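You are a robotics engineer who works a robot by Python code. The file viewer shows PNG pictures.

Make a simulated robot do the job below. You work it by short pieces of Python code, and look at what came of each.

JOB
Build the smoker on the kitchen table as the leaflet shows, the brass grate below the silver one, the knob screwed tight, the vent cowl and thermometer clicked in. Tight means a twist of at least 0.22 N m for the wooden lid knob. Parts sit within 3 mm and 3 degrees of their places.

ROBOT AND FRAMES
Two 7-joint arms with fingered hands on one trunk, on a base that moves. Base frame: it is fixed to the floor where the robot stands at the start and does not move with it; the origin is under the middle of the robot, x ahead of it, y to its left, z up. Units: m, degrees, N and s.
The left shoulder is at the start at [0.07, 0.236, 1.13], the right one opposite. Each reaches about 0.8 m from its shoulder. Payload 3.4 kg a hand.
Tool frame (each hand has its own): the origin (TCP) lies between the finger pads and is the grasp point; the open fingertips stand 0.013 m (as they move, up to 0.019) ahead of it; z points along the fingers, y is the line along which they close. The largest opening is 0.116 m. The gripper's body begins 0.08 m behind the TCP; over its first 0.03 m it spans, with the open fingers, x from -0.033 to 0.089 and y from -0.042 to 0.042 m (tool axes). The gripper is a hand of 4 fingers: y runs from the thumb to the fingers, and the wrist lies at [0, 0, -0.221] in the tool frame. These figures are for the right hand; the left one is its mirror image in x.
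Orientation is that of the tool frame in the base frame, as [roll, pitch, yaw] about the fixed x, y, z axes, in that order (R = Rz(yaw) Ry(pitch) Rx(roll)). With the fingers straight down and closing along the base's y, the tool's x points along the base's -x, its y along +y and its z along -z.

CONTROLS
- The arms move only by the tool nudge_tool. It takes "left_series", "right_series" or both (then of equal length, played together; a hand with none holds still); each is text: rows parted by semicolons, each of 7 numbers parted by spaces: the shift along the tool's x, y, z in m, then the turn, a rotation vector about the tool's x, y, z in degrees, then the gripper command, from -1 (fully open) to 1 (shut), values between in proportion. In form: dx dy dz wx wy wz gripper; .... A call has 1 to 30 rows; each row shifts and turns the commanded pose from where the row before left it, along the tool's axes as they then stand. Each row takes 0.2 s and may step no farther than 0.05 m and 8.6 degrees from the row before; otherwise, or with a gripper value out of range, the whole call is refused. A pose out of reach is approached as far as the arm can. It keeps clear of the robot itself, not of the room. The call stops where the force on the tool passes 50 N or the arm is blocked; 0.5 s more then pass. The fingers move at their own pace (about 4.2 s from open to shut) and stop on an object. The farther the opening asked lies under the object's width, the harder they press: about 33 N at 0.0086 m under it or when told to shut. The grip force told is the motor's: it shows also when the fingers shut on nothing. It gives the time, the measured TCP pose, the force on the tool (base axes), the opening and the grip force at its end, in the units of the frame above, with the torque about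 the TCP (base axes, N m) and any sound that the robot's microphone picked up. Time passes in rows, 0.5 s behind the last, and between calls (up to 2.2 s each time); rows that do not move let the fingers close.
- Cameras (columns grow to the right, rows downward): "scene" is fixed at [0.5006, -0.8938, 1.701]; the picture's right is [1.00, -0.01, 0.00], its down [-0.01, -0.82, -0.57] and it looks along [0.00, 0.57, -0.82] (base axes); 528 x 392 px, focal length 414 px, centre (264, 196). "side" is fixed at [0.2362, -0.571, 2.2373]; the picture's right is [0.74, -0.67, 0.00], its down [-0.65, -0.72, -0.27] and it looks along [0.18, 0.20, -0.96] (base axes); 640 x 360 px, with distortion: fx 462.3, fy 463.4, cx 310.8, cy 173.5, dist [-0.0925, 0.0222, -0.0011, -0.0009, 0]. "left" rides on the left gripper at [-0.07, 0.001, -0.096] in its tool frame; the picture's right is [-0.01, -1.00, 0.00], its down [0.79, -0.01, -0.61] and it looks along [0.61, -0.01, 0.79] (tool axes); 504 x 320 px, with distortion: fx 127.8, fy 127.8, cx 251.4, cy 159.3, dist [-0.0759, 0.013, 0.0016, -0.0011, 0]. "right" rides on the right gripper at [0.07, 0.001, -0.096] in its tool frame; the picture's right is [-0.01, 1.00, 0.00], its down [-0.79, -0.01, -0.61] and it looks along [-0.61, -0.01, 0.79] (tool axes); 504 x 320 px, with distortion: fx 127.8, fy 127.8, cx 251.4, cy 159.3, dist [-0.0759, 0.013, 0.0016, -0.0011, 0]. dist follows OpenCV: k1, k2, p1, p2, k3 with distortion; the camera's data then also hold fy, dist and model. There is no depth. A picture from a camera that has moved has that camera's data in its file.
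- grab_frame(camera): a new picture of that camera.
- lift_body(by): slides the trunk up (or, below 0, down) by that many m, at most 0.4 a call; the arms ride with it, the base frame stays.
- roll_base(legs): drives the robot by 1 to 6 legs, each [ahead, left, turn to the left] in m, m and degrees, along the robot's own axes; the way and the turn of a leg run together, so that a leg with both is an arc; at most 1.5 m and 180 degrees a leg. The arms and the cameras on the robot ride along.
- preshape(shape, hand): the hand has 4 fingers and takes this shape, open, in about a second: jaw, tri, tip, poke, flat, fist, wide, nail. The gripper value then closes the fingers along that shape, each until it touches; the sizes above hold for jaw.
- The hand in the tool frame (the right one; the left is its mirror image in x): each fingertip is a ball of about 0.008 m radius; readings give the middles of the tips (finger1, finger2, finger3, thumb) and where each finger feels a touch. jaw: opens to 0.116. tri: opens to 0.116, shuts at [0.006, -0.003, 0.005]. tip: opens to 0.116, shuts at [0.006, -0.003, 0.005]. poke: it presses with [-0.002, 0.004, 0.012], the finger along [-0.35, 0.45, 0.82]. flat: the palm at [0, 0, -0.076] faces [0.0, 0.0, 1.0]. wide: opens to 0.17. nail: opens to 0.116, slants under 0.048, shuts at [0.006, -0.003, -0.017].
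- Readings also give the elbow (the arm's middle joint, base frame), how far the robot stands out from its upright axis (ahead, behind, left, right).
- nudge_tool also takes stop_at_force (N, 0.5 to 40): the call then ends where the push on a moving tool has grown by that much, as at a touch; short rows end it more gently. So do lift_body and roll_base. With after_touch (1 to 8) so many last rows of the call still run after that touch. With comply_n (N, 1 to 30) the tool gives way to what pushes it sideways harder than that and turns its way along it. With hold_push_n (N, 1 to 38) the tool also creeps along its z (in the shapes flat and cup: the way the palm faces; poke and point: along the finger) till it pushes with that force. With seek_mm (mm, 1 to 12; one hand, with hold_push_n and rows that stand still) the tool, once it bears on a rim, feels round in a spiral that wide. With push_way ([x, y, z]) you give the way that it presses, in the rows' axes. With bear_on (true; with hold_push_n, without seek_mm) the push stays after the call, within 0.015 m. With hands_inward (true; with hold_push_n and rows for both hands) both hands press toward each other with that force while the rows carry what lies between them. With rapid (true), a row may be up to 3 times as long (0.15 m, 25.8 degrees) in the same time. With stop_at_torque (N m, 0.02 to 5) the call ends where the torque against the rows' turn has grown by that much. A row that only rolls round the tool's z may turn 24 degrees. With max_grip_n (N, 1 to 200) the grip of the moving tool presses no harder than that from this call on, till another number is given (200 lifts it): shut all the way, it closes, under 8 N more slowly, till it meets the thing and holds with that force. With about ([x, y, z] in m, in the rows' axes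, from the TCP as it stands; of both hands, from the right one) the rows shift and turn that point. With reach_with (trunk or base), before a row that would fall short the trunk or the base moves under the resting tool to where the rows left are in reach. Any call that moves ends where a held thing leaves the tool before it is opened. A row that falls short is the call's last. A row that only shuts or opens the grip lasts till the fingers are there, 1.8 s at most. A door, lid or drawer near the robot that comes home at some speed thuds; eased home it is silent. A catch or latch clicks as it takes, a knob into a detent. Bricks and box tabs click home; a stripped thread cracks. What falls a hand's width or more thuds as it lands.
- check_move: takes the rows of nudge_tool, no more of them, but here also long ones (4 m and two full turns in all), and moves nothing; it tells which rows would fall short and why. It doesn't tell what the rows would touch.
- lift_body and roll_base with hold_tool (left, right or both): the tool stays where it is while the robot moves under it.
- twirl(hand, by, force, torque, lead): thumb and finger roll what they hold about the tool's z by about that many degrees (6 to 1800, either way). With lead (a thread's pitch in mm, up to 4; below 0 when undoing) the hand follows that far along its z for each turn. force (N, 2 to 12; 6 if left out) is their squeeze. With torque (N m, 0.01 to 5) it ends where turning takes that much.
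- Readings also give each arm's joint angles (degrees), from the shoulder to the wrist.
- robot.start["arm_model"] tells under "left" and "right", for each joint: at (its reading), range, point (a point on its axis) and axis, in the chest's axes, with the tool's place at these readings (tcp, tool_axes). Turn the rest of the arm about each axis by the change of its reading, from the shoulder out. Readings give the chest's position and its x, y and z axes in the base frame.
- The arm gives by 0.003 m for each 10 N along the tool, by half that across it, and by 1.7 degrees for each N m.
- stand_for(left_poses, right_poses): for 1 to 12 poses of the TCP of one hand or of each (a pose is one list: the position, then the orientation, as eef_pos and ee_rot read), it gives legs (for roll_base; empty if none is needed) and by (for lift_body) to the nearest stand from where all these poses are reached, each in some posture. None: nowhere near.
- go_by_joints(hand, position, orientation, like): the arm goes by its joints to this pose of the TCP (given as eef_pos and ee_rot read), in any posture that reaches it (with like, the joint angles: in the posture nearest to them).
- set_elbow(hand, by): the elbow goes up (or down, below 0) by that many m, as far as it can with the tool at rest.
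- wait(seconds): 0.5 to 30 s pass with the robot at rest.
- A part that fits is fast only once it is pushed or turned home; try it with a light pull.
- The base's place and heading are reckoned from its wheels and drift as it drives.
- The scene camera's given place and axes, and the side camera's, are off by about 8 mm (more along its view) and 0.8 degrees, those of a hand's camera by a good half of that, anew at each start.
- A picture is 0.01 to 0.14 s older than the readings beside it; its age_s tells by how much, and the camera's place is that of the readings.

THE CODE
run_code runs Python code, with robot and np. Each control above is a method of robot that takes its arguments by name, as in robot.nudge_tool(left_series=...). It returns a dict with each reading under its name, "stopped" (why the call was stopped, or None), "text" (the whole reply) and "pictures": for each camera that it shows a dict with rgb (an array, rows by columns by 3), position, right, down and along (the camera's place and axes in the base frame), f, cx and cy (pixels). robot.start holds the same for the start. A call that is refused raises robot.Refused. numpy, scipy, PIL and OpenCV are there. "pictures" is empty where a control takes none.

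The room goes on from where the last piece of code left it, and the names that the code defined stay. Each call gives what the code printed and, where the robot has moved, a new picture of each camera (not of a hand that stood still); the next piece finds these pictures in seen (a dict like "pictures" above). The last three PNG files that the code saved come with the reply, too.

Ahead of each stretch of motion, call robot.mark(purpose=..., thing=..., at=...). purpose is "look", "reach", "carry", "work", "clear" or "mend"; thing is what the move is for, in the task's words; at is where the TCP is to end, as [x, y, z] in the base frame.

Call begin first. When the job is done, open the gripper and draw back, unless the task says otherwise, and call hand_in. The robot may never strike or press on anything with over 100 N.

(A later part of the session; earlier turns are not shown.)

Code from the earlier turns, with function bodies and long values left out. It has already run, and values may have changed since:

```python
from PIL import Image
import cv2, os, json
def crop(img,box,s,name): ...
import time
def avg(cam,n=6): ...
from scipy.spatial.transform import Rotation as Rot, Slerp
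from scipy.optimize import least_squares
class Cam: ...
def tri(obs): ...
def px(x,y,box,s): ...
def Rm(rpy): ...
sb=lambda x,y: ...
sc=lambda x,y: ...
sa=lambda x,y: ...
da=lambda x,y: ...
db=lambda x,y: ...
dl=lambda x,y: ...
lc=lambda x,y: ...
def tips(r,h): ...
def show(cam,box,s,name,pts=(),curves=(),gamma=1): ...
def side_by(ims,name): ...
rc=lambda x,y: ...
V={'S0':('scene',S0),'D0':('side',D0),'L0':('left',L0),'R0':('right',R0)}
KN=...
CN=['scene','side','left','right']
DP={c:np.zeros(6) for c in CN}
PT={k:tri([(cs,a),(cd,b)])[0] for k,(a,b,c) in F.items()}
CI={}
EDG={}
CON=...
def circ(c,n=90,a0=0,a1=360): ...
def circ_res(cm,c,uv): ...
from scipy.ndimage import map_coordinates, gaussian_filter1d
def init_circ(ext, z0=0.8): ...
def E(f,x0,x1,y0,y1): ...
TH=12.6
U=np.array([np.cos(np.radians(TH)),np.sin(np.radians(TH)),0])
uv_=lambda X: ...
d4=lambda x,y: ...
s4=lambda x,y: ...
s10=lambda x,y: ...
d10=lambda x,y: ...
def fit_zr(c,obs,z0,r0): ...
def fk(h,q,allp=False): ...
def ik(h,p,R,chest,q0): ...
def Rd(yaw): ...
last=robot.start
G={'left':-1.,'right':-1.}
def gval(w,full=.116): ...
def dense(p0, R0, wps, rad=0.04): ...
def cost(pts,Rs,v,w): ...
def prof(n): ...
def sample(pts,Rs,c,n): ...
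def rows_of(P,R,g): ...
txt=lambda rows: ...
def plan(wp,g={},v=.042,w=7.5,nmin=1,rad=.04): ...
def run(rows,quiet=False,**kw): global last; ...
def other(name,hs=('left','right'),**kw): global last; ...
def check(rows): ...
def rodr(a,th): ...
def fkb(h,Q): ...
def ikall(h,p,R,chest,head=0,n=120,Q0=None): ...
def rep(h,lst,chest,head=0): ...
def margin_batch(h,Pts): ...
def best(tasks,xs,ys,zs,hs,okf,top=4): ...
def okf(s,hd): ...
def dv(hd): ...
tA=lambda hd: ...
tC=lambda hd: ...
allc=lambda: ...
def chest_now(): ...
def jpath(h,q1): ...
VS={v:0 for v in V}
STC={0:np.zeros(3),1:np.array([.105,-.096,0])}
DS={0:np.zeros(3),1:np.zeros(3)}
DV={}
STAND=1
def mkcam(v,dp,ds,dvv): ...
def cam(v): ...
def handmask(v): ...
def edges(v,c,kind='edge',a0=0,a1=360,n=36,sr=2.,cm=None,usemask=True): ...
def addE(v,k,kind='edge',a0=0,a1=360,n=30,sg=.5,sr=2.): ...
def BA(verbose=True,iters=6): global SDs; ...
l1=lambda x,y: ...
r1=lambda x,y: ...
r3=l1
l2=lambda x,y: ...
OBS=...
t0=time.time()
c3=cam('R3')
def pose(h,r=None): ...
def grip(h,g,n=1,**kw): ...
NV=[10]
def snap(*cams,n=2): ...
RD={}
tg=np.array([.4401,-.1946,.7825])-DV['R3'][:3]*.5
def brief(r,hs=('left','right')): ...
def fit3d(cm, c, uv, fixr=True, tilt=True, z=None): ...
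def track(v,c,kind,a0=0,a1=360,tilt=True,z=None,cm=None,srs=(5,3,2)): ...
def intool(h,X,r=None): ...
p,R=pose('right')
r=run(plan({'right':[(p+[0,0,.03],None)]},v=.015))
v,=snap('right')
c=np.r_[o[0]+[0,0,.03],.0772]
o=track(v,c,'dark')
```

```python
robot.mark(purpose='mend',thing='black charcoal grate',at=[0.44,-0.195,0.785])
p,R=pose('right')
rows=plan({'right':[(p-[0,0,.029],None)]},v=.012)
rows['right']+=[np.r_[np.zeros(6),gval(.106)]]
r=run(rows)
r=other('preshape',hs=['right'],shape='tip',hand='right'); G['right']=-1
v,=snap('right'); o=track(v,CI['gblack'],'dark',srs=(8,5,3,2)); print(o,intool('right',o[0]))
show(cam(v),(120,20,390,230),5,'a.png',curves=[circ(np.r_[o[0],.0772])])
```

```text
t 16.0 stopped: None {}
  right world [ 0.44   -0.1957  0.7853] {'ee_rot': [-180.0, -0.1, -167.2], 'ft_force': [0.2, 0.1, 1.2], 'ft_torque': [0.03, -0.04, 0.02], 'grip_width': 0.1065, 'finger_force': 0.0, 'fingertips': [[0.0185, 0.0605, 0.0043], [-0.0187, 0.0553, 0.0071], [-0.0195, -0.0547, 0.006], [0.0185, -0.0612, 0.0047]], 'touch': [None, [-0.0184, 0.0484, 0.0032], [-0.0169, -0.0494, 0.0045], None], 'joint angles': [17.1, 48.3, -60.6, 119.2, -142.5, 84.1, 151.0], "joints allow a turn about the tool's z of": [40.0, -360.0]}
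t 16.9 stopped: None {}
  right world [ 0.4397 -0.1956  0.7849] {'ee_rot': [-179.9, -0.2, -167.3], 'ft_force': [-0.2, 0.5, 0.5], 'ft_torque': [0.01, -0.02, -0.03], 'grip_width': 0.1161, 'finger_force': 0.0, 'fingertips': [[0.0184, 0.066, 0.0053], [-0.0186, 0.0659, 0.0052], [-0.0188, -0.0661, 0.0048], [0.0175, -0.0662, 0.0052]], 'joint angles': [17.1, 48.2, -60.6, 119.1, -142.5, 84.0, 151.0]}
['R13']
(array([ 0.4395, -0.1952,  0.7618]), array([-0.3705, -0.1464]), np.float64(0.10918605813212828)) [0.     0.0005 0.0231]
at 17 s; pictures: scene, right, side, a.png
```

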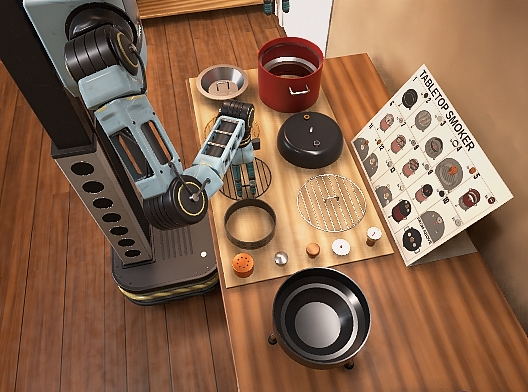

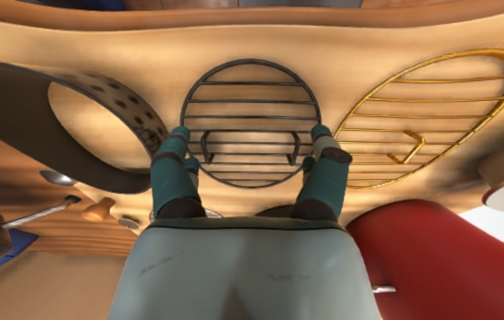

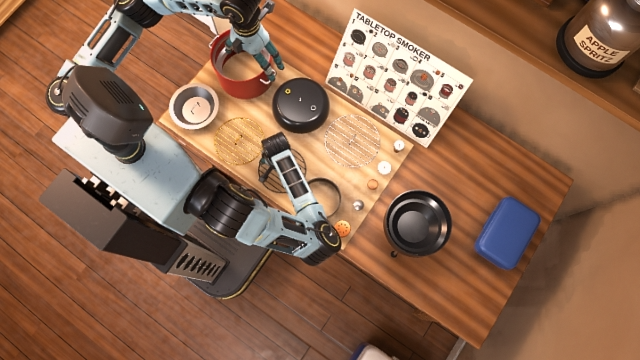

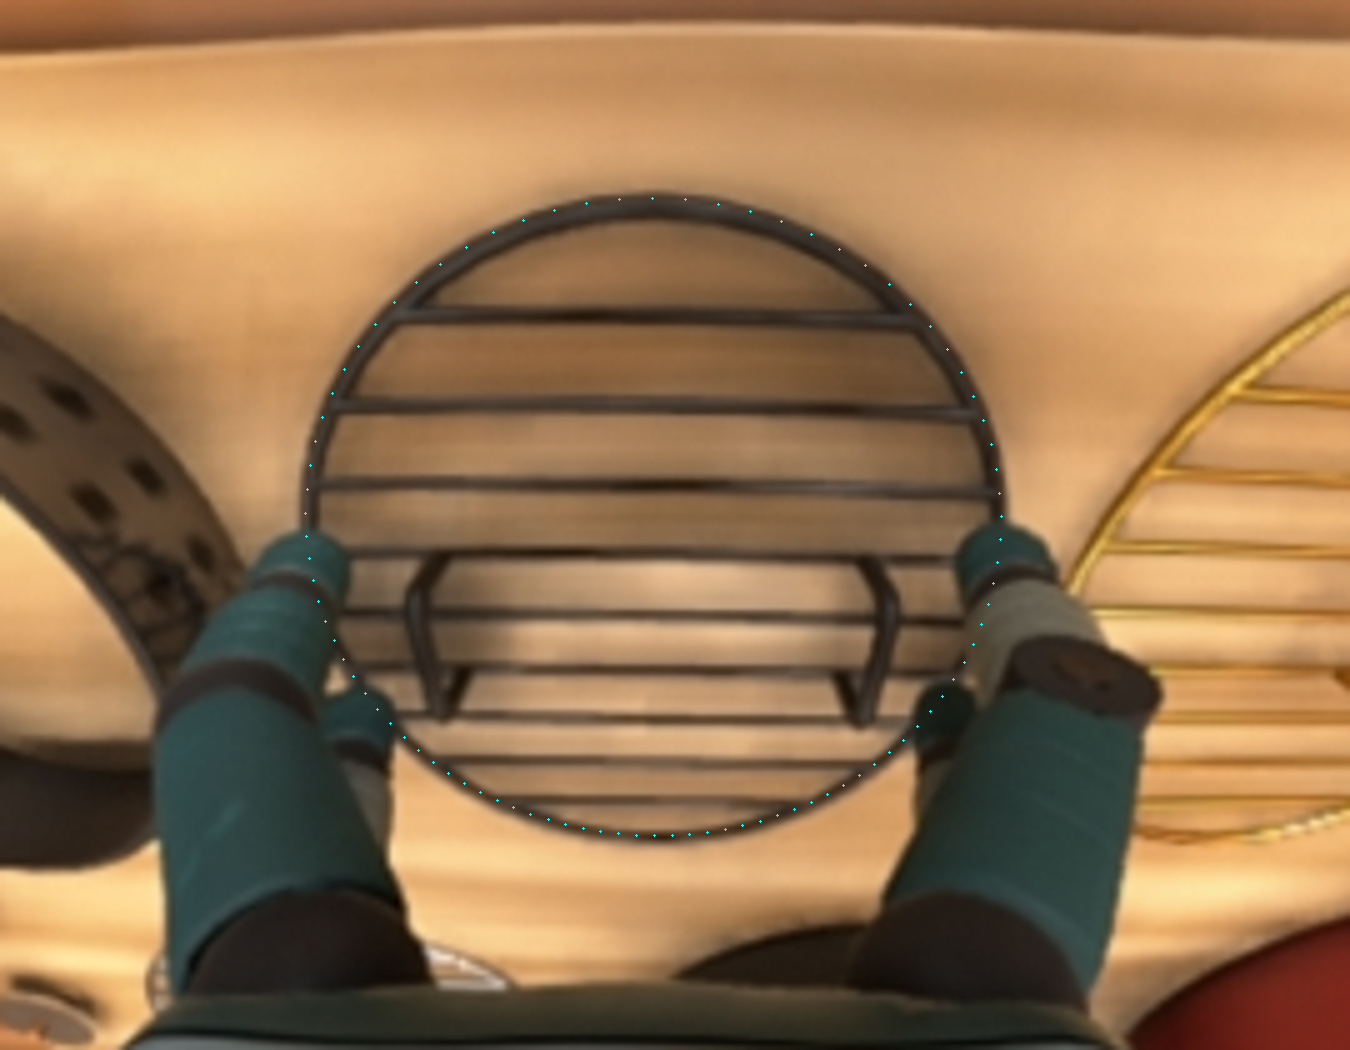

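```python
gc=o[0].copy()
tg=np.r_[gc[:2],.784]+U*.0185
robot.mark(purpose='mend',thing='black charcoal grate',at=list(tg))
rows=plan({'right':[(tg,Rd(TH))]},{'right':gval(.108)},v=.012)
rows['right']+=[np.r_[np.zeros(6),gval(.108)],np.r_[np.zeros(6),gval(.078)],np.r_[np.zeros(6),gval(.078)]]
r=run(rows,max_grip_n=12)
v,=snap('right'); o=track(v,CI['gblack'],'dark',srs=(8,5,3,2)); print(o,intool('right',o[0]))
show(cam(v),(120,20,390,230),5,'a.png',curves=[circ(np.r_[o[0],.0772])])
```

```text
t 19.8 stopped: None {}
  right world [ 0.4574 -0.1905  0.7844] {'ee_rot': [-179.9, -0.1, -167.3], 'ft_force': [-0.5, 0.8, -0.5], 'mean force': [0.24, 0.08, -0.2], 'ft_torque': [0.03, 0.0, -0.01], 'grip_width': 0.0873, 'finger_force': 10.5, 'fingertips': [[0.0188, 0.0566, 0.0037], [-0.0195, 0.0442, 0.0054], [-0.0196, -0.0454, 0.0061], [0.0183, -0.0529, 0.0037]], 'touch': [[0.0188, 0.0501, 0.0018], None, None, [0.0176, -0.047, 0.002]], 'joint angles': [19.0, 46.4, -59.9, 115.7, -141.2, 84.2, 148.9], "joints allow a turn about the tool's z of": [50.0, -360.0]}
['R14']
(array([ 0.4424, -0.193 ,  0.7617]), array([1.5079, 0.1877]), np.float64(0.12295974018497469)) [0.0152 0.0009 0.0228]
at 20 s; pictures: scene, right, side, a.png
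```

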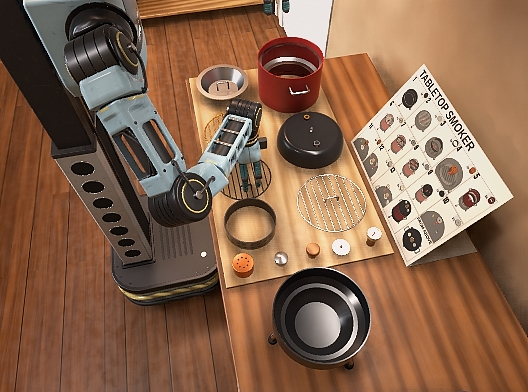

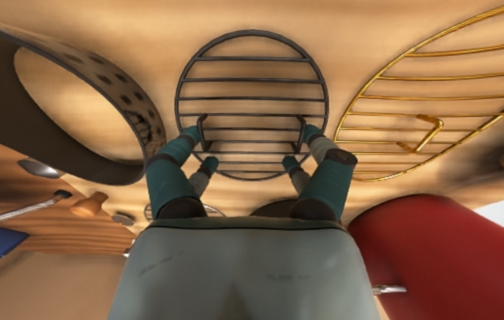

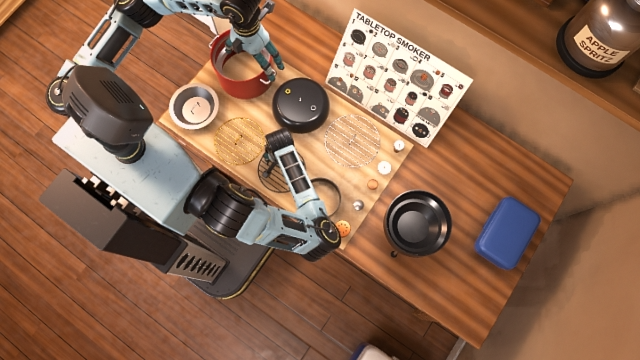

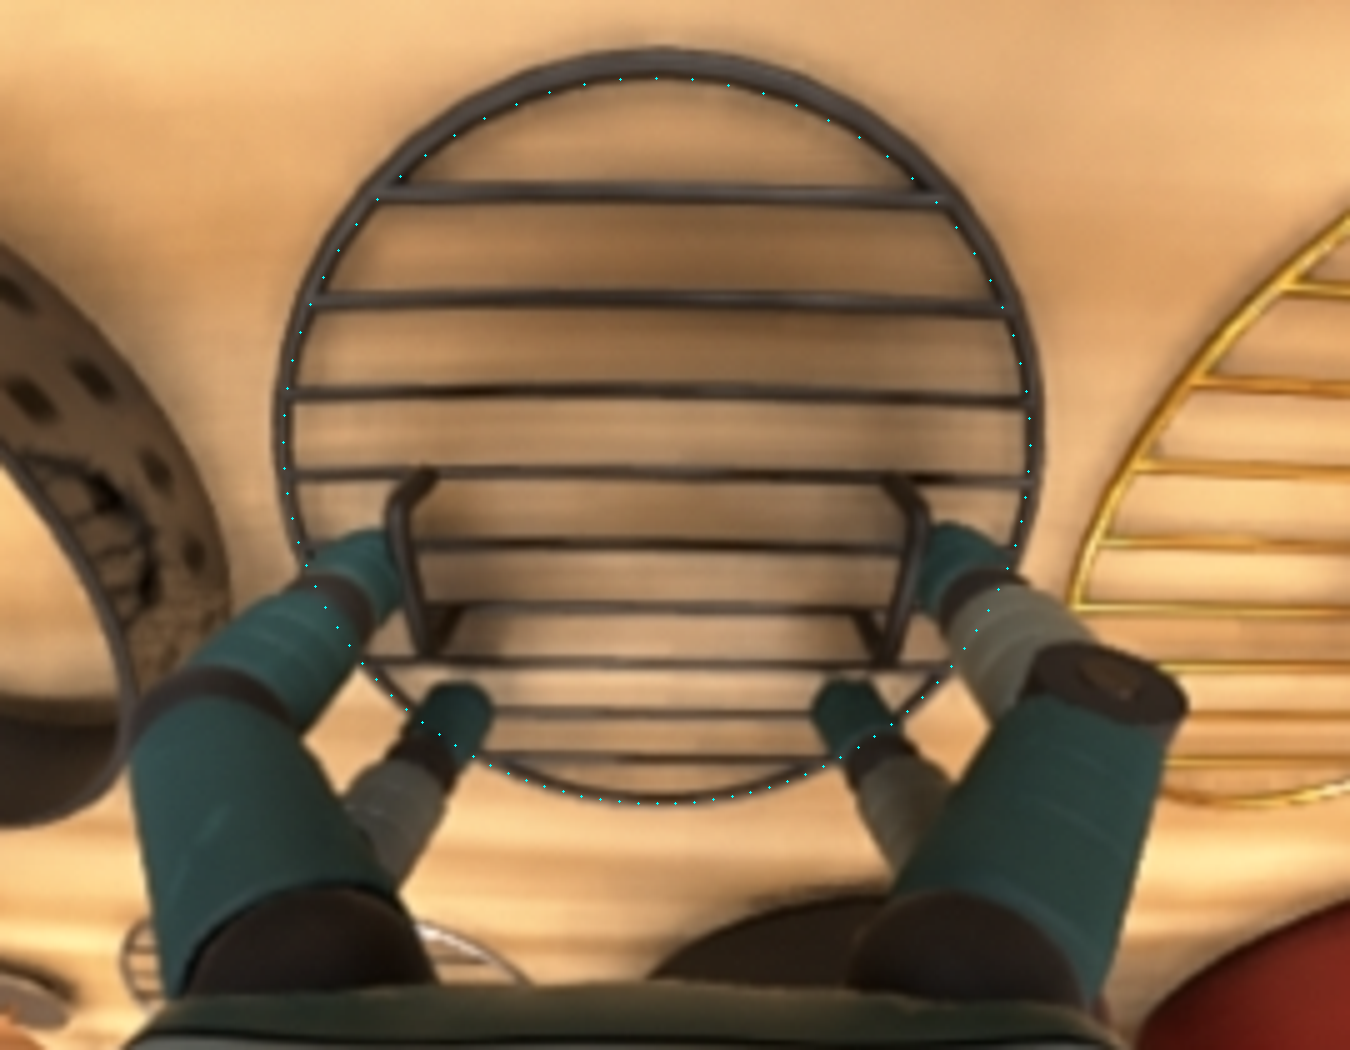

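```python
def edges(v,c,kind='edge',a0=0,a1=360,n=36,sr=2.,cm=None,usemask=True):
    cm=cm or cam(v); im=cm.rgb.astype(float); mk=handmask(v)&usemask; X=circ(c,n,a0,a1); p=cm.proj(X); tg=cm.proj(circ(c,n,a0+.1,a1+.1))-p; tg/=np.linalg.norm(tg,axis=1)[:,None]; nr=np.c_[tg[:,1],-tg[:,0]]
    s=np.arange(-sr-9,sr+9.01,.1); out=[]; dep=(X-cm.pos)@cm.M[2]; zc=dep/np.linalg.norm(X-cm.pos,axis=1)
    for i in range(n):
        if zc[i]<.4 or not(4<p[i,0]<im.shape[1]-5 and 4<p[i,1]<im.shape[0]-5) or mk[int(p[i,1]),int(p[i,0])]: continue
        q=p[i]+s[:,None,None]*nr[i]+np.array([-1,-.5,0,.5,1])[None,:,None]*tg[i]; w_=10*max(1,.002*cm.K[0,0]/dep[i])
        pr=np.stack([map_coordinates(im[...,k],[q[...,1],q[...,0]],order=1,mode='nearest').mean(1) for k in range(3)],1)
        if kind=='edge': g=np.linalg.norm(gaussian_filter1d(pr,6,axis=0,order=1),axis=1)
        elif kind in('out+','out-'):
            sgn=np.sign((cm.proj(c[:3]+(X[i]-c[:3])*1.01)-p[i])@nr[i]); g=gaussian_filter1d(pr.sum(1),6,order=1)*sgn*(1 if kind=='out+' else -1)
        else:
            w={'dark':pr.sum(1),'bright':-pr.sum(1),'gold':pr[:,2],'grey':pr[:,0]-pr[:,2]}[kind]; g=gaussian_filter1d(w-w.mean(),w_,order=2)
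        g[np.abs(s)>sr]=-1e9; j=g.argmax()
        if abs(s[j])<sr-.15: out.append(p[i]+s[j]*nr[i])
    return np.array(out).reshape(-1,2)
for vv in ['R13','R14']:
    o=track(vv,CI['gblack'],'dark',srs=(8,5,3,2)); print(o,intool('right',o[0],RD[vv]))
robot.mark(purpose='carry',thing='black charcoal grate',at=[0.637,-0.615,0.85])
p,R=pose('right')
r=run(plan({'right':[(p+[0,0,.05],None)]},v=.018))
v,=snap('right'); c=np.r_[o[0]+[0,0,.05],.0772]; o=track(v,c,'dark'); print(o,intool('right',o[0]))
show(cam(v),(120,20,390,230),5,'a.png',curves=[circ(c)])
```

```text
(array([ 0.4407, -0.1948,  0.7609]), array([-0.3412, -0.03  ]), np.float64(0.11218952223626677)) [-0.0013  0.0006  0.024 ]
(array([ 0.4409, -0.1927,  0.7613]), array([0.1691, 0.3154]), np.float64(0.09341456675866083)) [0.0165 0.0015 0.0231]
t 21.7 stopped: None {}
  right world [ 0.457  -0.1911  0.835 ] {'ee_rot': [-179.9, -0.1, -167.3], 'ft_force': [-0.2, 0.2, -1.3], 'ft_torque': [-0.03, -0.03, 0.0], 'grip_width': 0.0802, 'finger_force': 2.1, 'fingertips': [[0.0188, 0.0566, 0.0037], [-0.0193, 0.0394, 0.0059], [-0.0195, -0.0399, 0.0058], [0.0175, -0.0518, 0.0038]], 'touch': [[0.0189, 0.0516, 0.0013], None, None, [0.0185, -0.0461, 0.0013]], 'joint angles': [21.3, 48.7, -56.4, 123.8, -136.4, 91.5, 151.0], "joints allow a turn about the tool's z of": [50.0, -340.0]}
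['R15']
(array([ 0.4408, -0.1928,  0.8129]), array([3.9831, 1.2307]), np.float64(0.14178746521722324)) [0.0162 0.0019 0.0221]
at 22 s; pictures: scene, right, side, a.png
```

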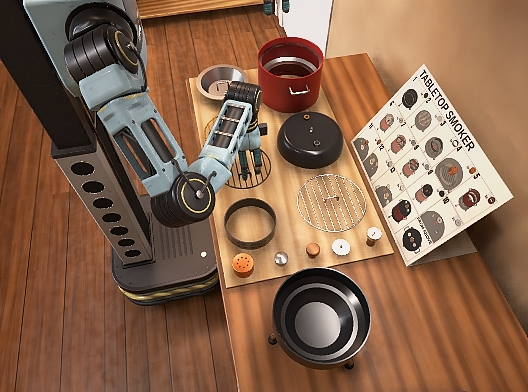

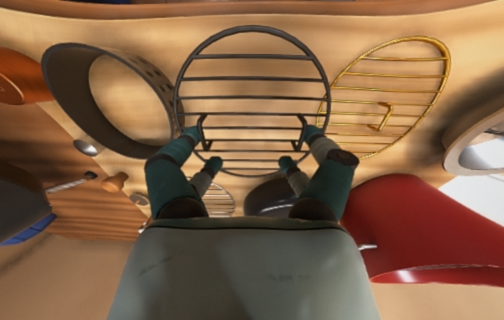

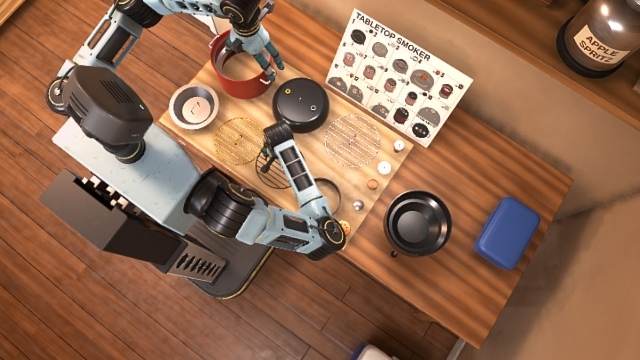

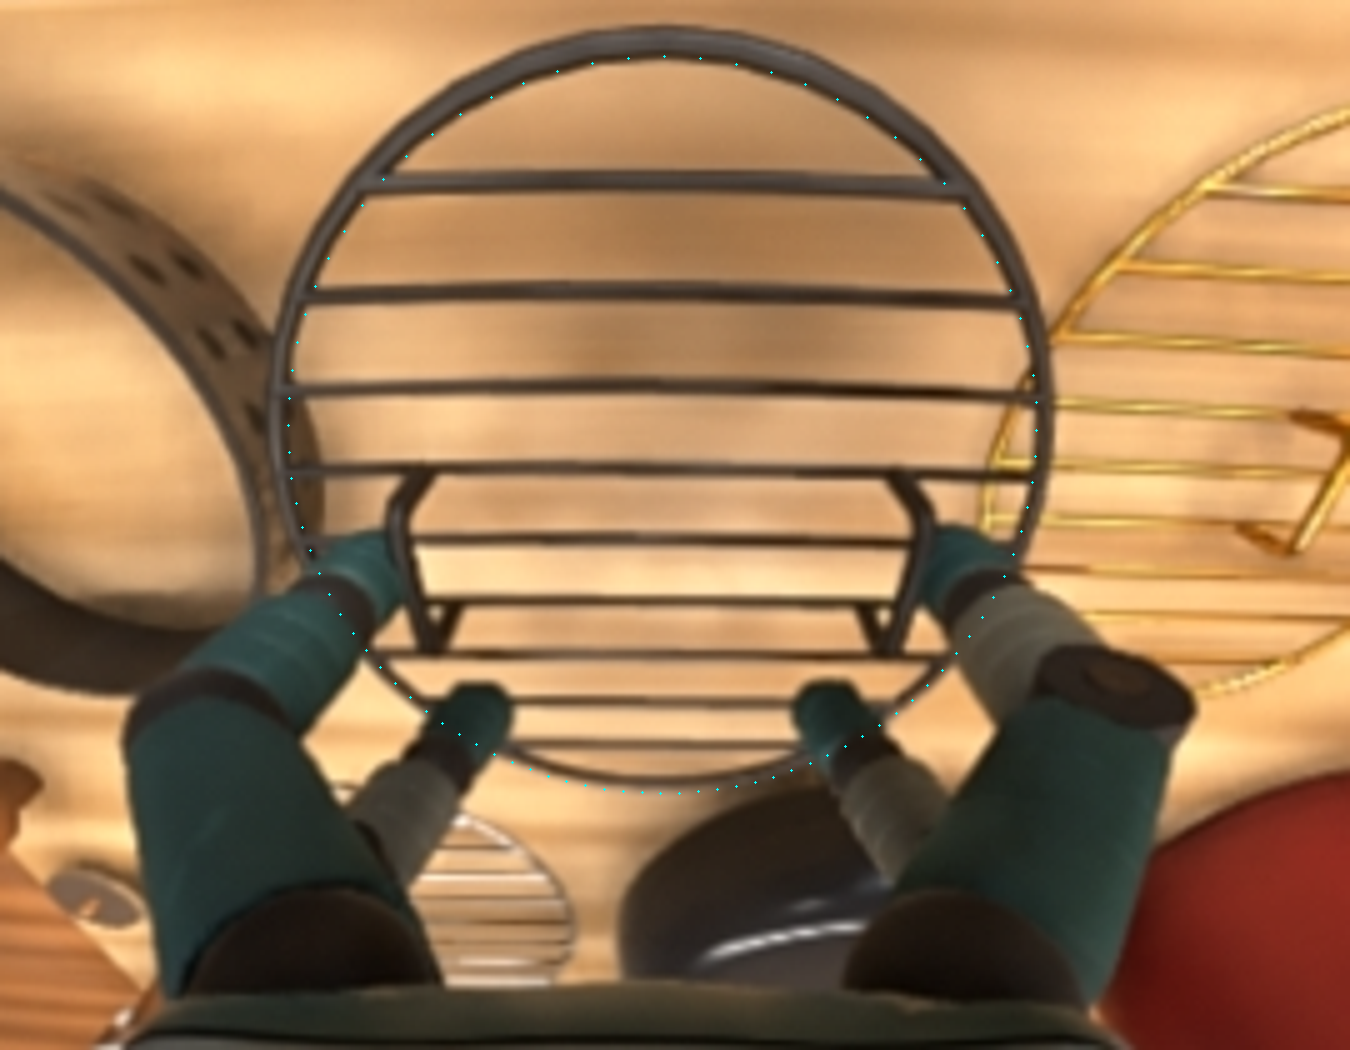

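```python
p,R=pose('right')
r=run(plan({'right':[(p+[0.012,-0.008,.02],None)]},{'right':1.},v=.01),max_grip_n=12)
v,=snap('right'); c=np.r_[o[0]+[0.012,-0.008,.02],.0772]; o=track(v,c,'dark'); print(o,intool('right',o[0]))
show(cam(v),(120,20,390,230),4,'a.png',curves=[circ(c)])
```

```text
t 23.1 stopped: None {}
  right world [ 0.4681 -0.2003  0.8538] {'ee_rot': [-179.9, -0.1, -167.3], 'ft_force': [0.0, -0.2, -0.5], 'ft_torque': [0.01, -0.03, -0.01], 'grip_width': 0.0699, 'finger_force': 11.3, 'fingertips': [[0.0193, 0.0546, 0.0038], [-0.0195, 0.0291, 0.0046], [-0.019, -0.0296, 0.0056], [0.017, -0.051, 0.0037]], 'touch': [[0.0201, 0.0502, 0.0012], None, None, [0.0183, -0.0467, 0.0009]], 'joint angles': [22.8, 50.6, -53.8, 125.2, -132.8, 93.2, 149.9], "joints allow a turn about the tool's z of": [50.0, -340.0]}
['R16']
(array([ 0.4525, -0.2016,  0.8332]), array([4.3916, 1.885 ]), np.float64(0.1183824998072236)) [0.0154 0.0021 0.0206]
at 23 s; pictures: scene, right, side, a.png
```

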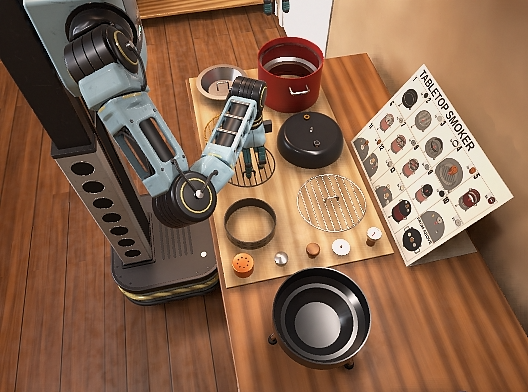

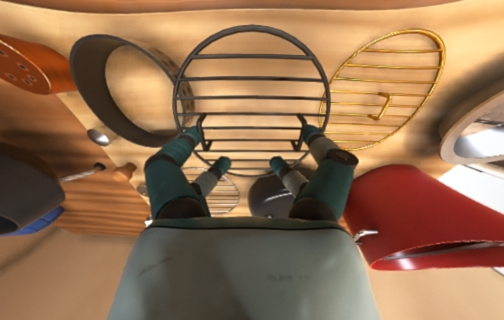

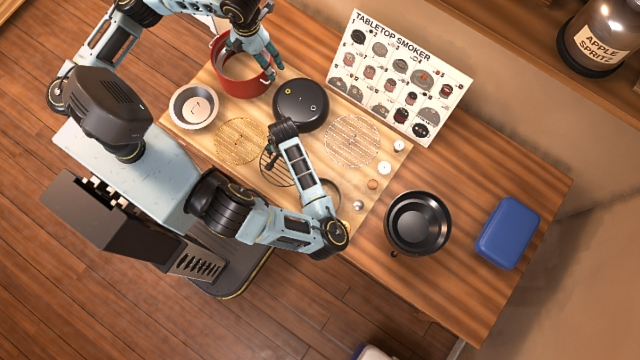

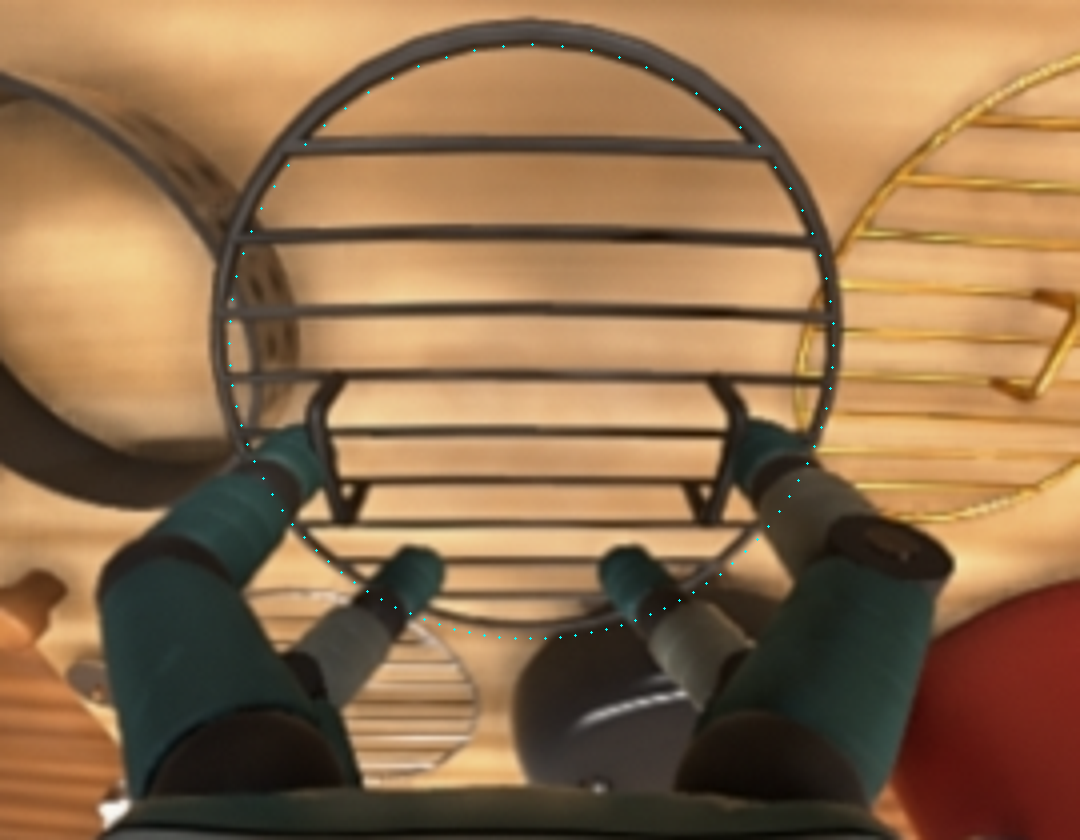

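```python
BW=np.array([.6187,-.6195,0])
off=np.array([.0165,.0018,0]); Rg=Rd(TH)
tg=BW-Rg@off+[0,0,.925]
robot.mark(purpose='carry',thing='black charcoal grate',at=list(tg-[0,0,.075]))
rows=plan({'right':[([.53,-.30,.925],None,.08),(tg,Rg)]},v=.036); check(rows)
r=run(rows)
v,s_,d_=snap('right','scene','side'); p,R=pose('right'); c=np.r_[p+R@[.0154,.002,.0206],.0772]
show(cam(v),(100,0,410,230),4,'a.png',curves=[circ(c),circ(CI['ledge_i']),circ(CI['bowl_floor']),circ(CI['bowl_rim'])],gamma=.55)
```

```text
16 rows: every row is in reach
right fingertips at the last pose, as now bent (base frame): [[0.605, -0.569, 0.921], [0.648, -0.586, 0.92], [0.66, -0.643, 0.92], [0.629, -0.672, 0.921]]
t 26.8 stopped: None {}
  right world [ 0.634  -0.6165  0.9247] {'ee_rot': [-179.9, 0.1, -167.7], 'ft_force': [0.4, -0.6, -0.6], 'ft_torque': [0.0, -0.03, 0.01], 'grip_width': 0.0699, 'finger_force': 11.6, 'fingertips': [[0.0193, 0.0546, 0.0038], [-0.0195, 0.0291, 0.0046], [-0.019, -0.0296, 0.0056], [0.017, -0.051, 0.0037]], 'touch': [[0.0193, 0.0501, 0.0017], None, None, [0.0177, -0.0462, 0.0006]], 'joint angles': [27.1, 77.9, -31.8, 64.9, -98.1, 81.4, 71.8], "joints allow a turn about the tool's z of": [100.0, -240.0]}
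['R17', 'S17', 'D17']
at 27 s; pictures: scene, right, side, a.png
```

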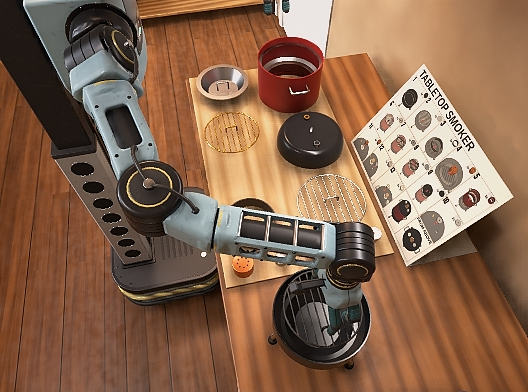

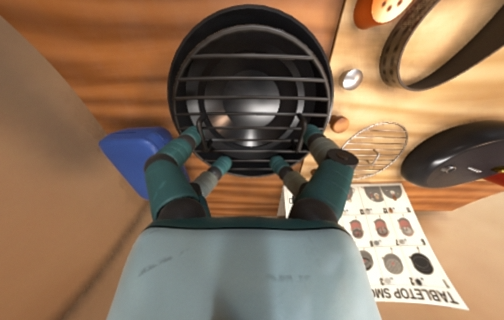

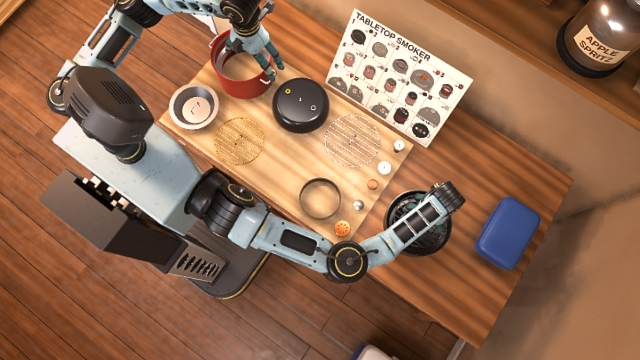

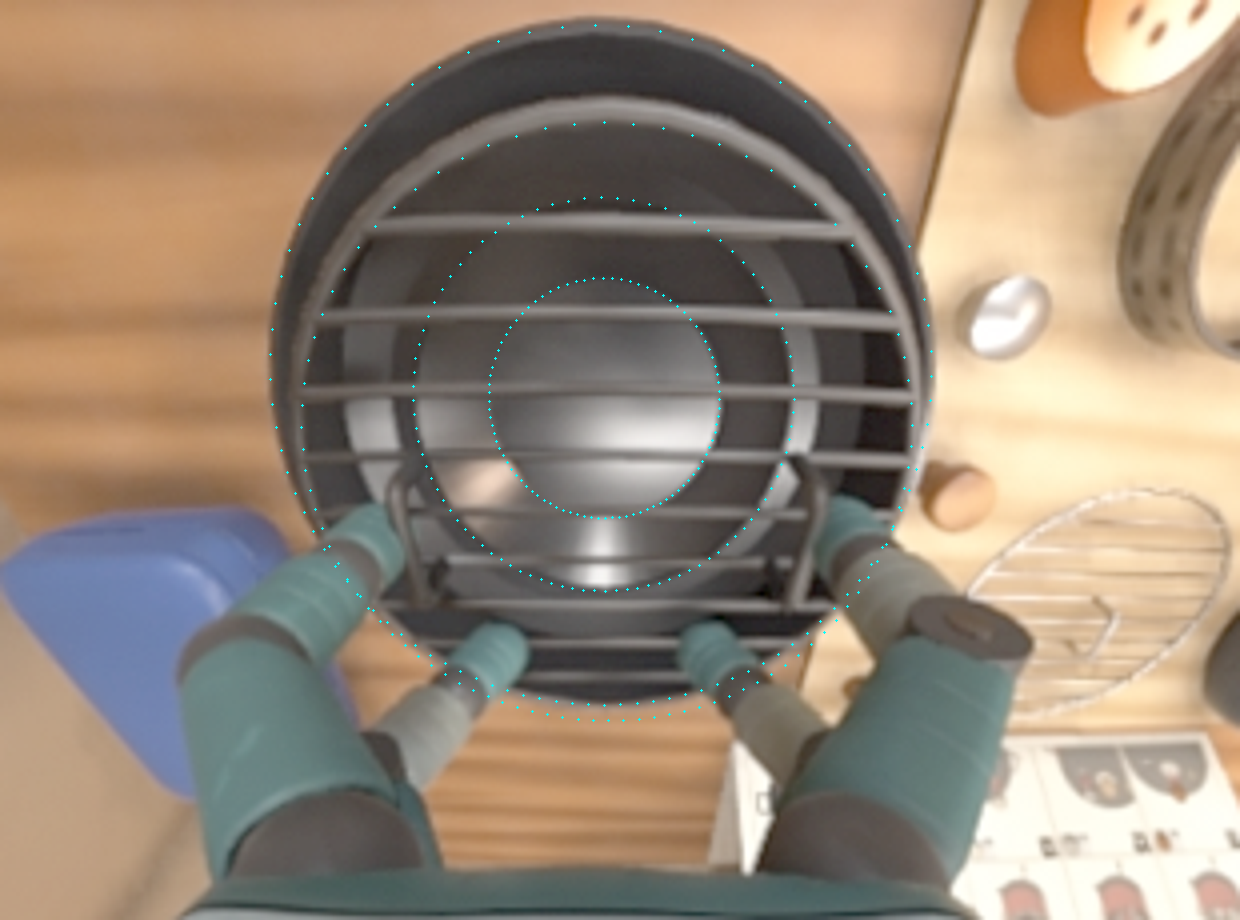

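```python
for vv in ['S0','D0']: addE(vv,'bowl_rim','out+',a0=-10,a1=170,n=16,sg=.8)
addE('R17','bowl_rim','out+',n=40,sr=3,sg=.5); addE('R17','bowl_floor',n=24,sg=.7); addE('R17','ledge_i',n=24,sg=.7); addE('R17','gsilver','grey',sg=.5)
addE('R1','bowl_rim','out+',a0=215,a1=275,n=8,sg=.6)
for vv in ['R17']:
    addE(vv,'cowl_c',n=12,sg=.8); addE(vv,'box_top',n=16,sg=.8,sr=3)
CON.append(lambda P,C:(C['bowl_floor']-C['bowl_rim'])[:2]/.0001)
# ring
CI['ring_top']=np.array([.4657,-.3535,.7955,.0655]); CI['ring_bot']=np.array([.4657,-.3535,.760,.063])
addE('R3','ring_bot','out-',a0=190,a1=330,n=16,sr=4); addE('R17','ring_bot','out-',a0=30,a1=130,n=12,sr=4); addE('S0','ring_bot','out-',a0=20,a1=160,n=12); addE('L0','ring_bot','out-',a0=210,a1=330,n=10)
addE('R3','ring_top','out+',a0=190,a1=350,n=16,sr=3); addE('R1','ring_top','out+',a0=0,a1=360,n=24); addE('S0','ring_top','out+',a0=0,a1=180,n=12); addE('D0','ring_top','out+',a0=-40,a1=130,n=12); addE('R17','ring_top','out+',a0=30,a1=130,n=12,sr=4)
CON.append(lambda P,C:[*((C['ring_top']-C['ring_bot'])[:2]/.0001),(C['ring_bot'][2]-P['board_nr'][2])/.0003])
BA()
for k in CI:
    if SDs['c',k][0]<.01: print(k,CI[k],SDs['c',k])
o=track('R17',c,'bright',a0=95,a1=290,srs=(4,2)); print(o)
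show(cam('R17'),(150,0,504,230),4,'a.png',curves=[circ(CI[k]) for k in ['bowl_rim','ledge_i','bowl_floor','ring_top','ring_bot','box_top','gsilver','lid_bot']],gamma=.55)
Image.fromarray(V['R17'][1]['rgb']).crop((330,180,480,315)).rotate(180).resize((1200,1080),Image.LANCZOS).save('b.png')
```

```text
('dp', 'scene') [ 0.0073 -0.0003 -0.0001  0.0076  0.0096  0.0051] [0.0017 0.0014 0.0014 0.0015 0.0017 0.0016]
('dp', 'side') [-0.0008 -0.0014  0.0065  0.0034  0.0014 -0.006 ] [0.0028 0.003  0.0016 0.0022 0.002  0.0016]
('dp', 'left') [-0.0024  0.0027  0.0068  0.0128  0.0013  0.0027] [0.0006 0.0006 0.0007 0.0021 0.0019 0.0017]
('dp', 'right') [ 0.0024  0.0036 -0.0084  0.002   0.0045  0.0017] [0.0005 0.0005 0.0007 0.0014 0.0013 0.0013]
('ds', 0) [-0. -0. -0.] [0. 0. 0.]
('ds', 1) [-0.0008  0.0017  0.0007] [0.0007 0.0008 0.0014]
dv {'L0': [-0.1, -0.1, -0.3, 0.8, 0.0, -0.5], 'L1': [-0.6, -0.5, 0.2, -0.6, 1.0, 0.4], 'L2': [0.4, -0.1, 0.3, -0.6, -0.6, 0.4], 'R0': [-0.2, 0.0, 0.5, 0.4, -0.5, 0.2], 'R1': [0.3, 0.2, 0.1, -0.5, -1.2, 0.4], 'R17': [-0.0, -0.4, -0.0, -0.4, 0.3, 1.1], 'R2': [-0.5, 0.6, 0.3, 1.7, 0.8, 0.5], 'R3': [0.4, 0.2, -0.8, -1.2, 0.4, -2.1]}
 bad ('L0', ('p', 'box'), 74) 0.84
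bowl_rim [ 0.6181 -0.6197  0.8762  0.0982] [0.0009 0.0008 0.0011 0.0004]
ledge_i [ 0.6183 -0.6196  0.826   0.0722] [0.0009 0.0008 0.0012 0.0002]
bowl_floor [ 0.6182 -0.6197  0.7964  0.0497] [0.0009 0.0008 0.0013 0.0002]
gblack [ 0.4398 -0.1947  0.7619  0.0773] [0.0006 0.0006 0.0008 0.0001]
gbrass [ 0.4006 -0.0218  0.7618  0.0825] [0.0007 0.0008 0.0008 0.0002]
gsilver [ 0.6827 -0.2782  0.762   0.091 ] [0.0008 0.0008 0.0008 0.0002]
ring_top [ 0.4652 -0.3548  0.7952  0.0662] [0.0007 0.0007 0.0008 0.0002]
ring_bot [ 0.4652 -0.3547  0.7604  0.063 ] [0.0007 0.0007 0.0009 0.0004]
pan_rim [0.3641 0.1642 0.8    0.0851] [0.0009 0.0012 0.0011 0.0003]
box_top [ 0.4509 -0.4729  0.7943  0.025 ] [0.0007 0.0007 0.0011 0.0002]
knob_top [ 0.6208 -0.4318  0.7887  0.0164] [0.0009 0.001  0.0019 0.0003]
disc_top [ 0.6935 -0.4193  0.7718  0.0222] [0.0009 0.0009 0.0016 0.0002]
therm_top [ 0.771  -0.4012  0.8102  0.0167] [0.0011 0.0011 0.0019 0.0002]
cowl_c [ 0.5436 -0.4531  0.7797  0.0165] [0.0008 0.0009 0.0014 0.0002]
(array([ 0.6175, -0.6193,  0.9054]), array([ 2.2435, -2.2587]), np.float64(0.1610818102241035))
at 27 s; pictures: a.png, b.png
```

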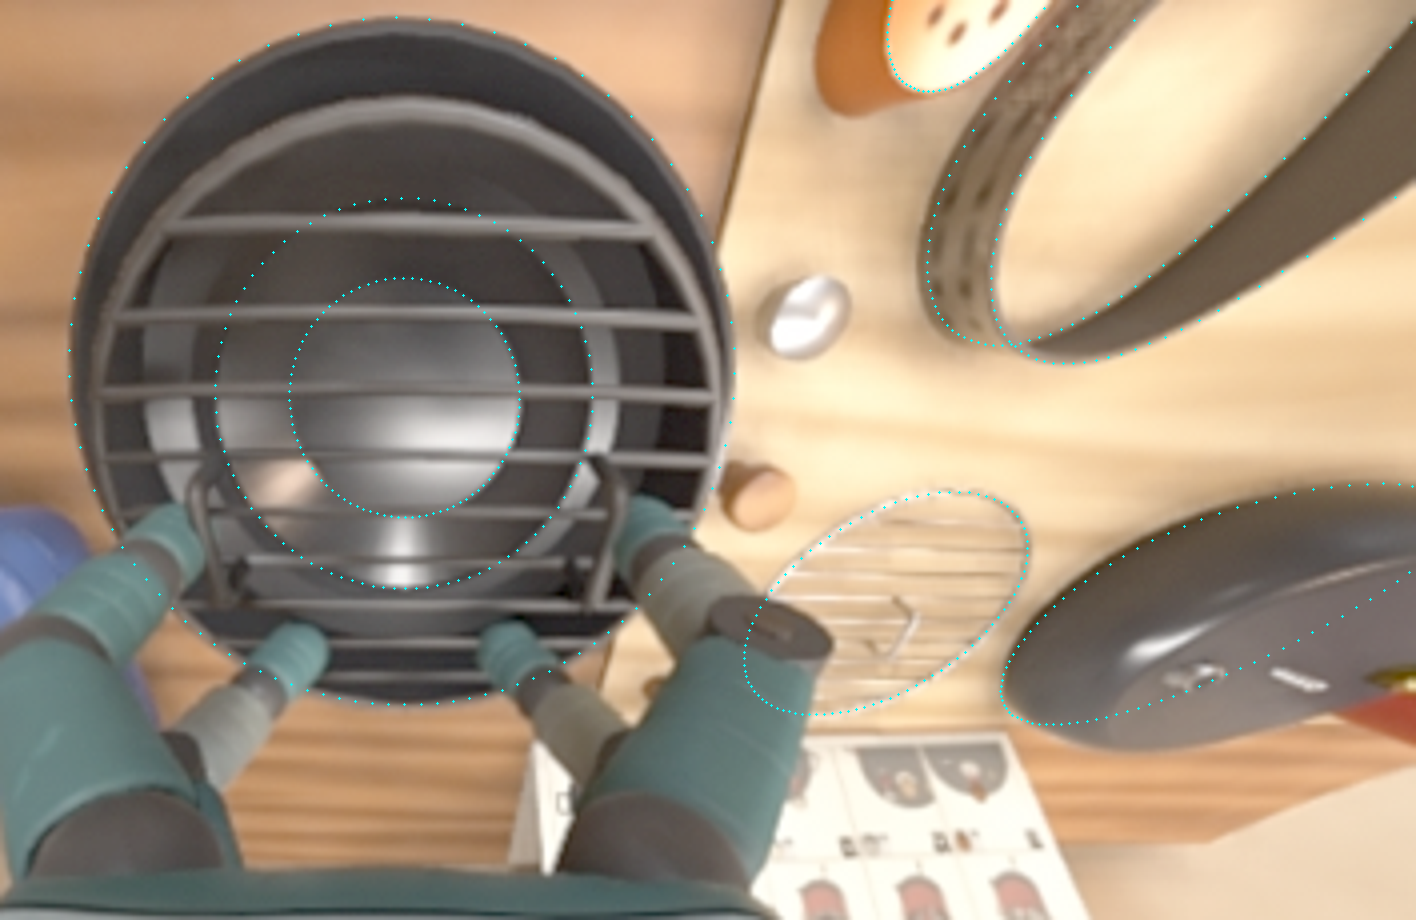

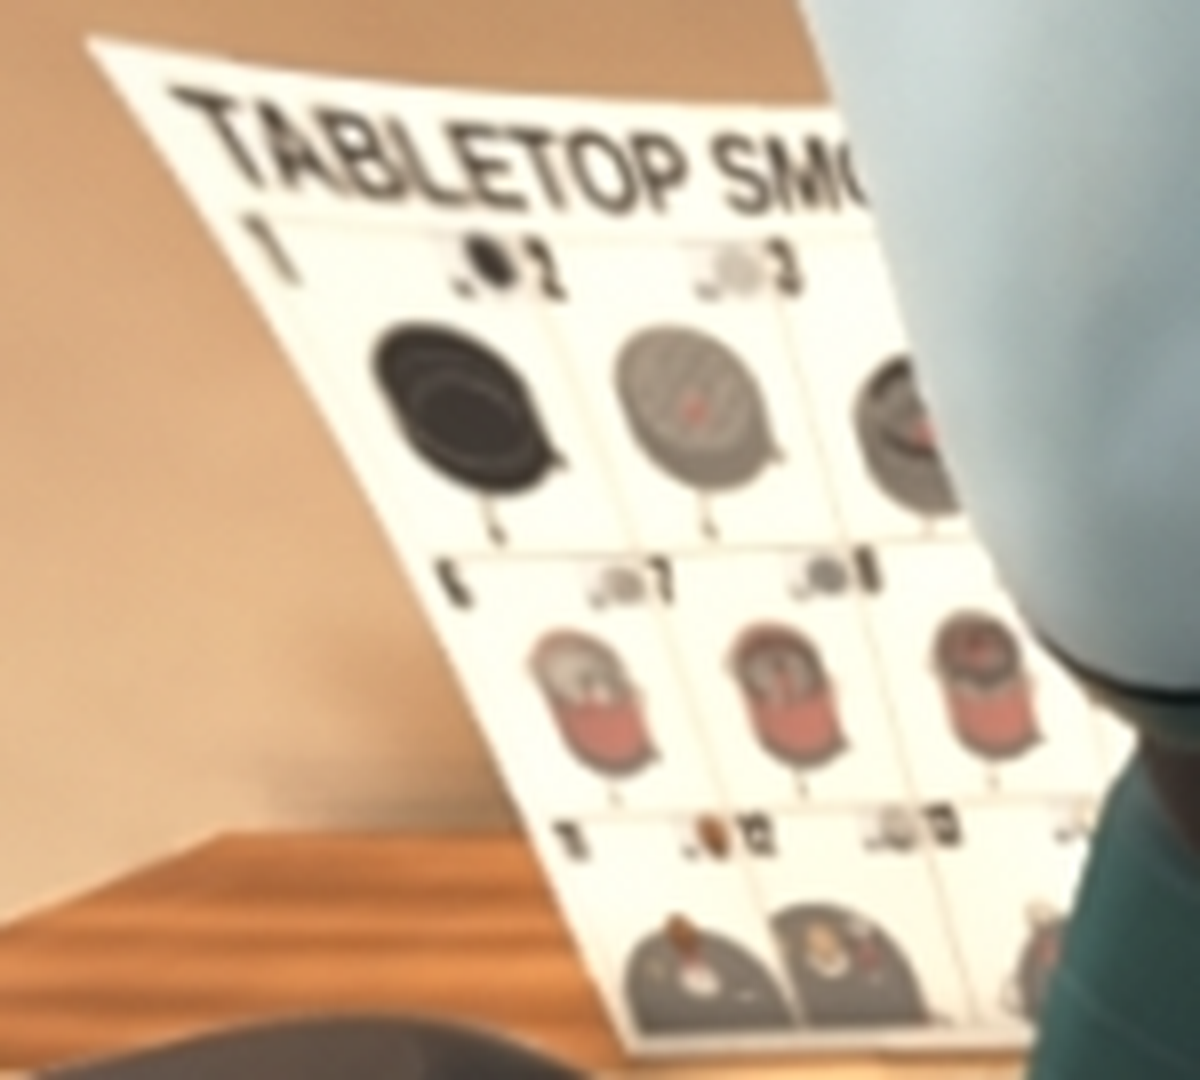

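```python
BW=np.r_[CI['bowl_rim'][:2],0]
Rg=Rd(TH+1.); tg=BW-Rg@np.array([.0162,.0012,0])
def down(h,d,f=3,step=.002,**kw):
    p,R=pose(h); n=int(np.ceil(d/step)); return run({h:[np.r_[R.T@[0,0,-d/n],0,0,0,G[h]]]*n},stop_at_force=f,**kw)
robot.mark(purpose='carry',thing='black charcoal grate',at=list(tg+[0,0,.85]))
r=run(plan({'right':[(tg+[0,0,.859],Rg)]},v=.02))
r=down('right',.014,3)
v,=snap('right'); p,R=pose('right')
show(cam(v),(100,0,410,230),4,'a.png',curves=[circ(np.r_[BW[:2],.828,.0773]),circ(CI['bowl_rim'])],gamma=.55)
```

```text
t 28.8 stopped: None {}
  right world [ 0.636  -0.6164  0.8588] {'ee_rot': [179.8, 0.0, -166.5], 'ft_force': [0.7, 0.2, -1.7], 'ft_torque': [0.01, -0.05, 0.01], 'grip_width': 0.0699, 'finger_force': 12.5, 'fingertips': [[0.0193, 0.0546, 0.0038], [-0.0195, 0.0291, 0.0046], [-0.019, -0.0296, 0.0056], [0.017, -0.051, 0.0037]], 'touch': [[0.0194, 0.0501, 0.0017], None, None, [0.0179, -0.0465, 0.0011]], 'joint angles': [27.3, 69.9, -34.3, 55.8, -101.9, 75.6, 66.8], "joints allow a turn about the tool's z of": [100.0, -240.0]}
t 30.9 stopped: stopped in row 7 (right hand): the force on the tool changed by as much as was asked; the commanded pose now lies on the row's line, as far along as the tool got {'stopped in row 7 (right hand)': "the force on the tool changed by as much as was asked; the commanded pose now lies on the row's line, as far along as the tool got"}
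  right world [ 0.6346 -0.6172  0.85  ] {'ee_rot': [179.7, -0.1, -166.5], 'ft_force': [-0.3, 0.5, -0.3], 'ft_torque': [0.03, -0.02, -0.02], 'grip_width': 0.0699, 'finger_force': 11.9, 'fingertips': [[0.0193, 0.0546, 0.0038], [-0.0195, 0.0291, 0.0046], [-0.019, -0.0296, 0.0056], [0.017, -0.051, 0.0037]], 'touch': [[0.0186, 0.0496, 0.0003], None, None, [0.0187, -0.0467, 0.0015]], 'joint angles': [27.1, 68.9, -34.6, 54.5, -102.0, 74.6, 66.1], "joints allow a turn about the tool's z of": [110.0, -230.0]}
['R18']
at 31 s; pictures: scene, right, side, a.png
```

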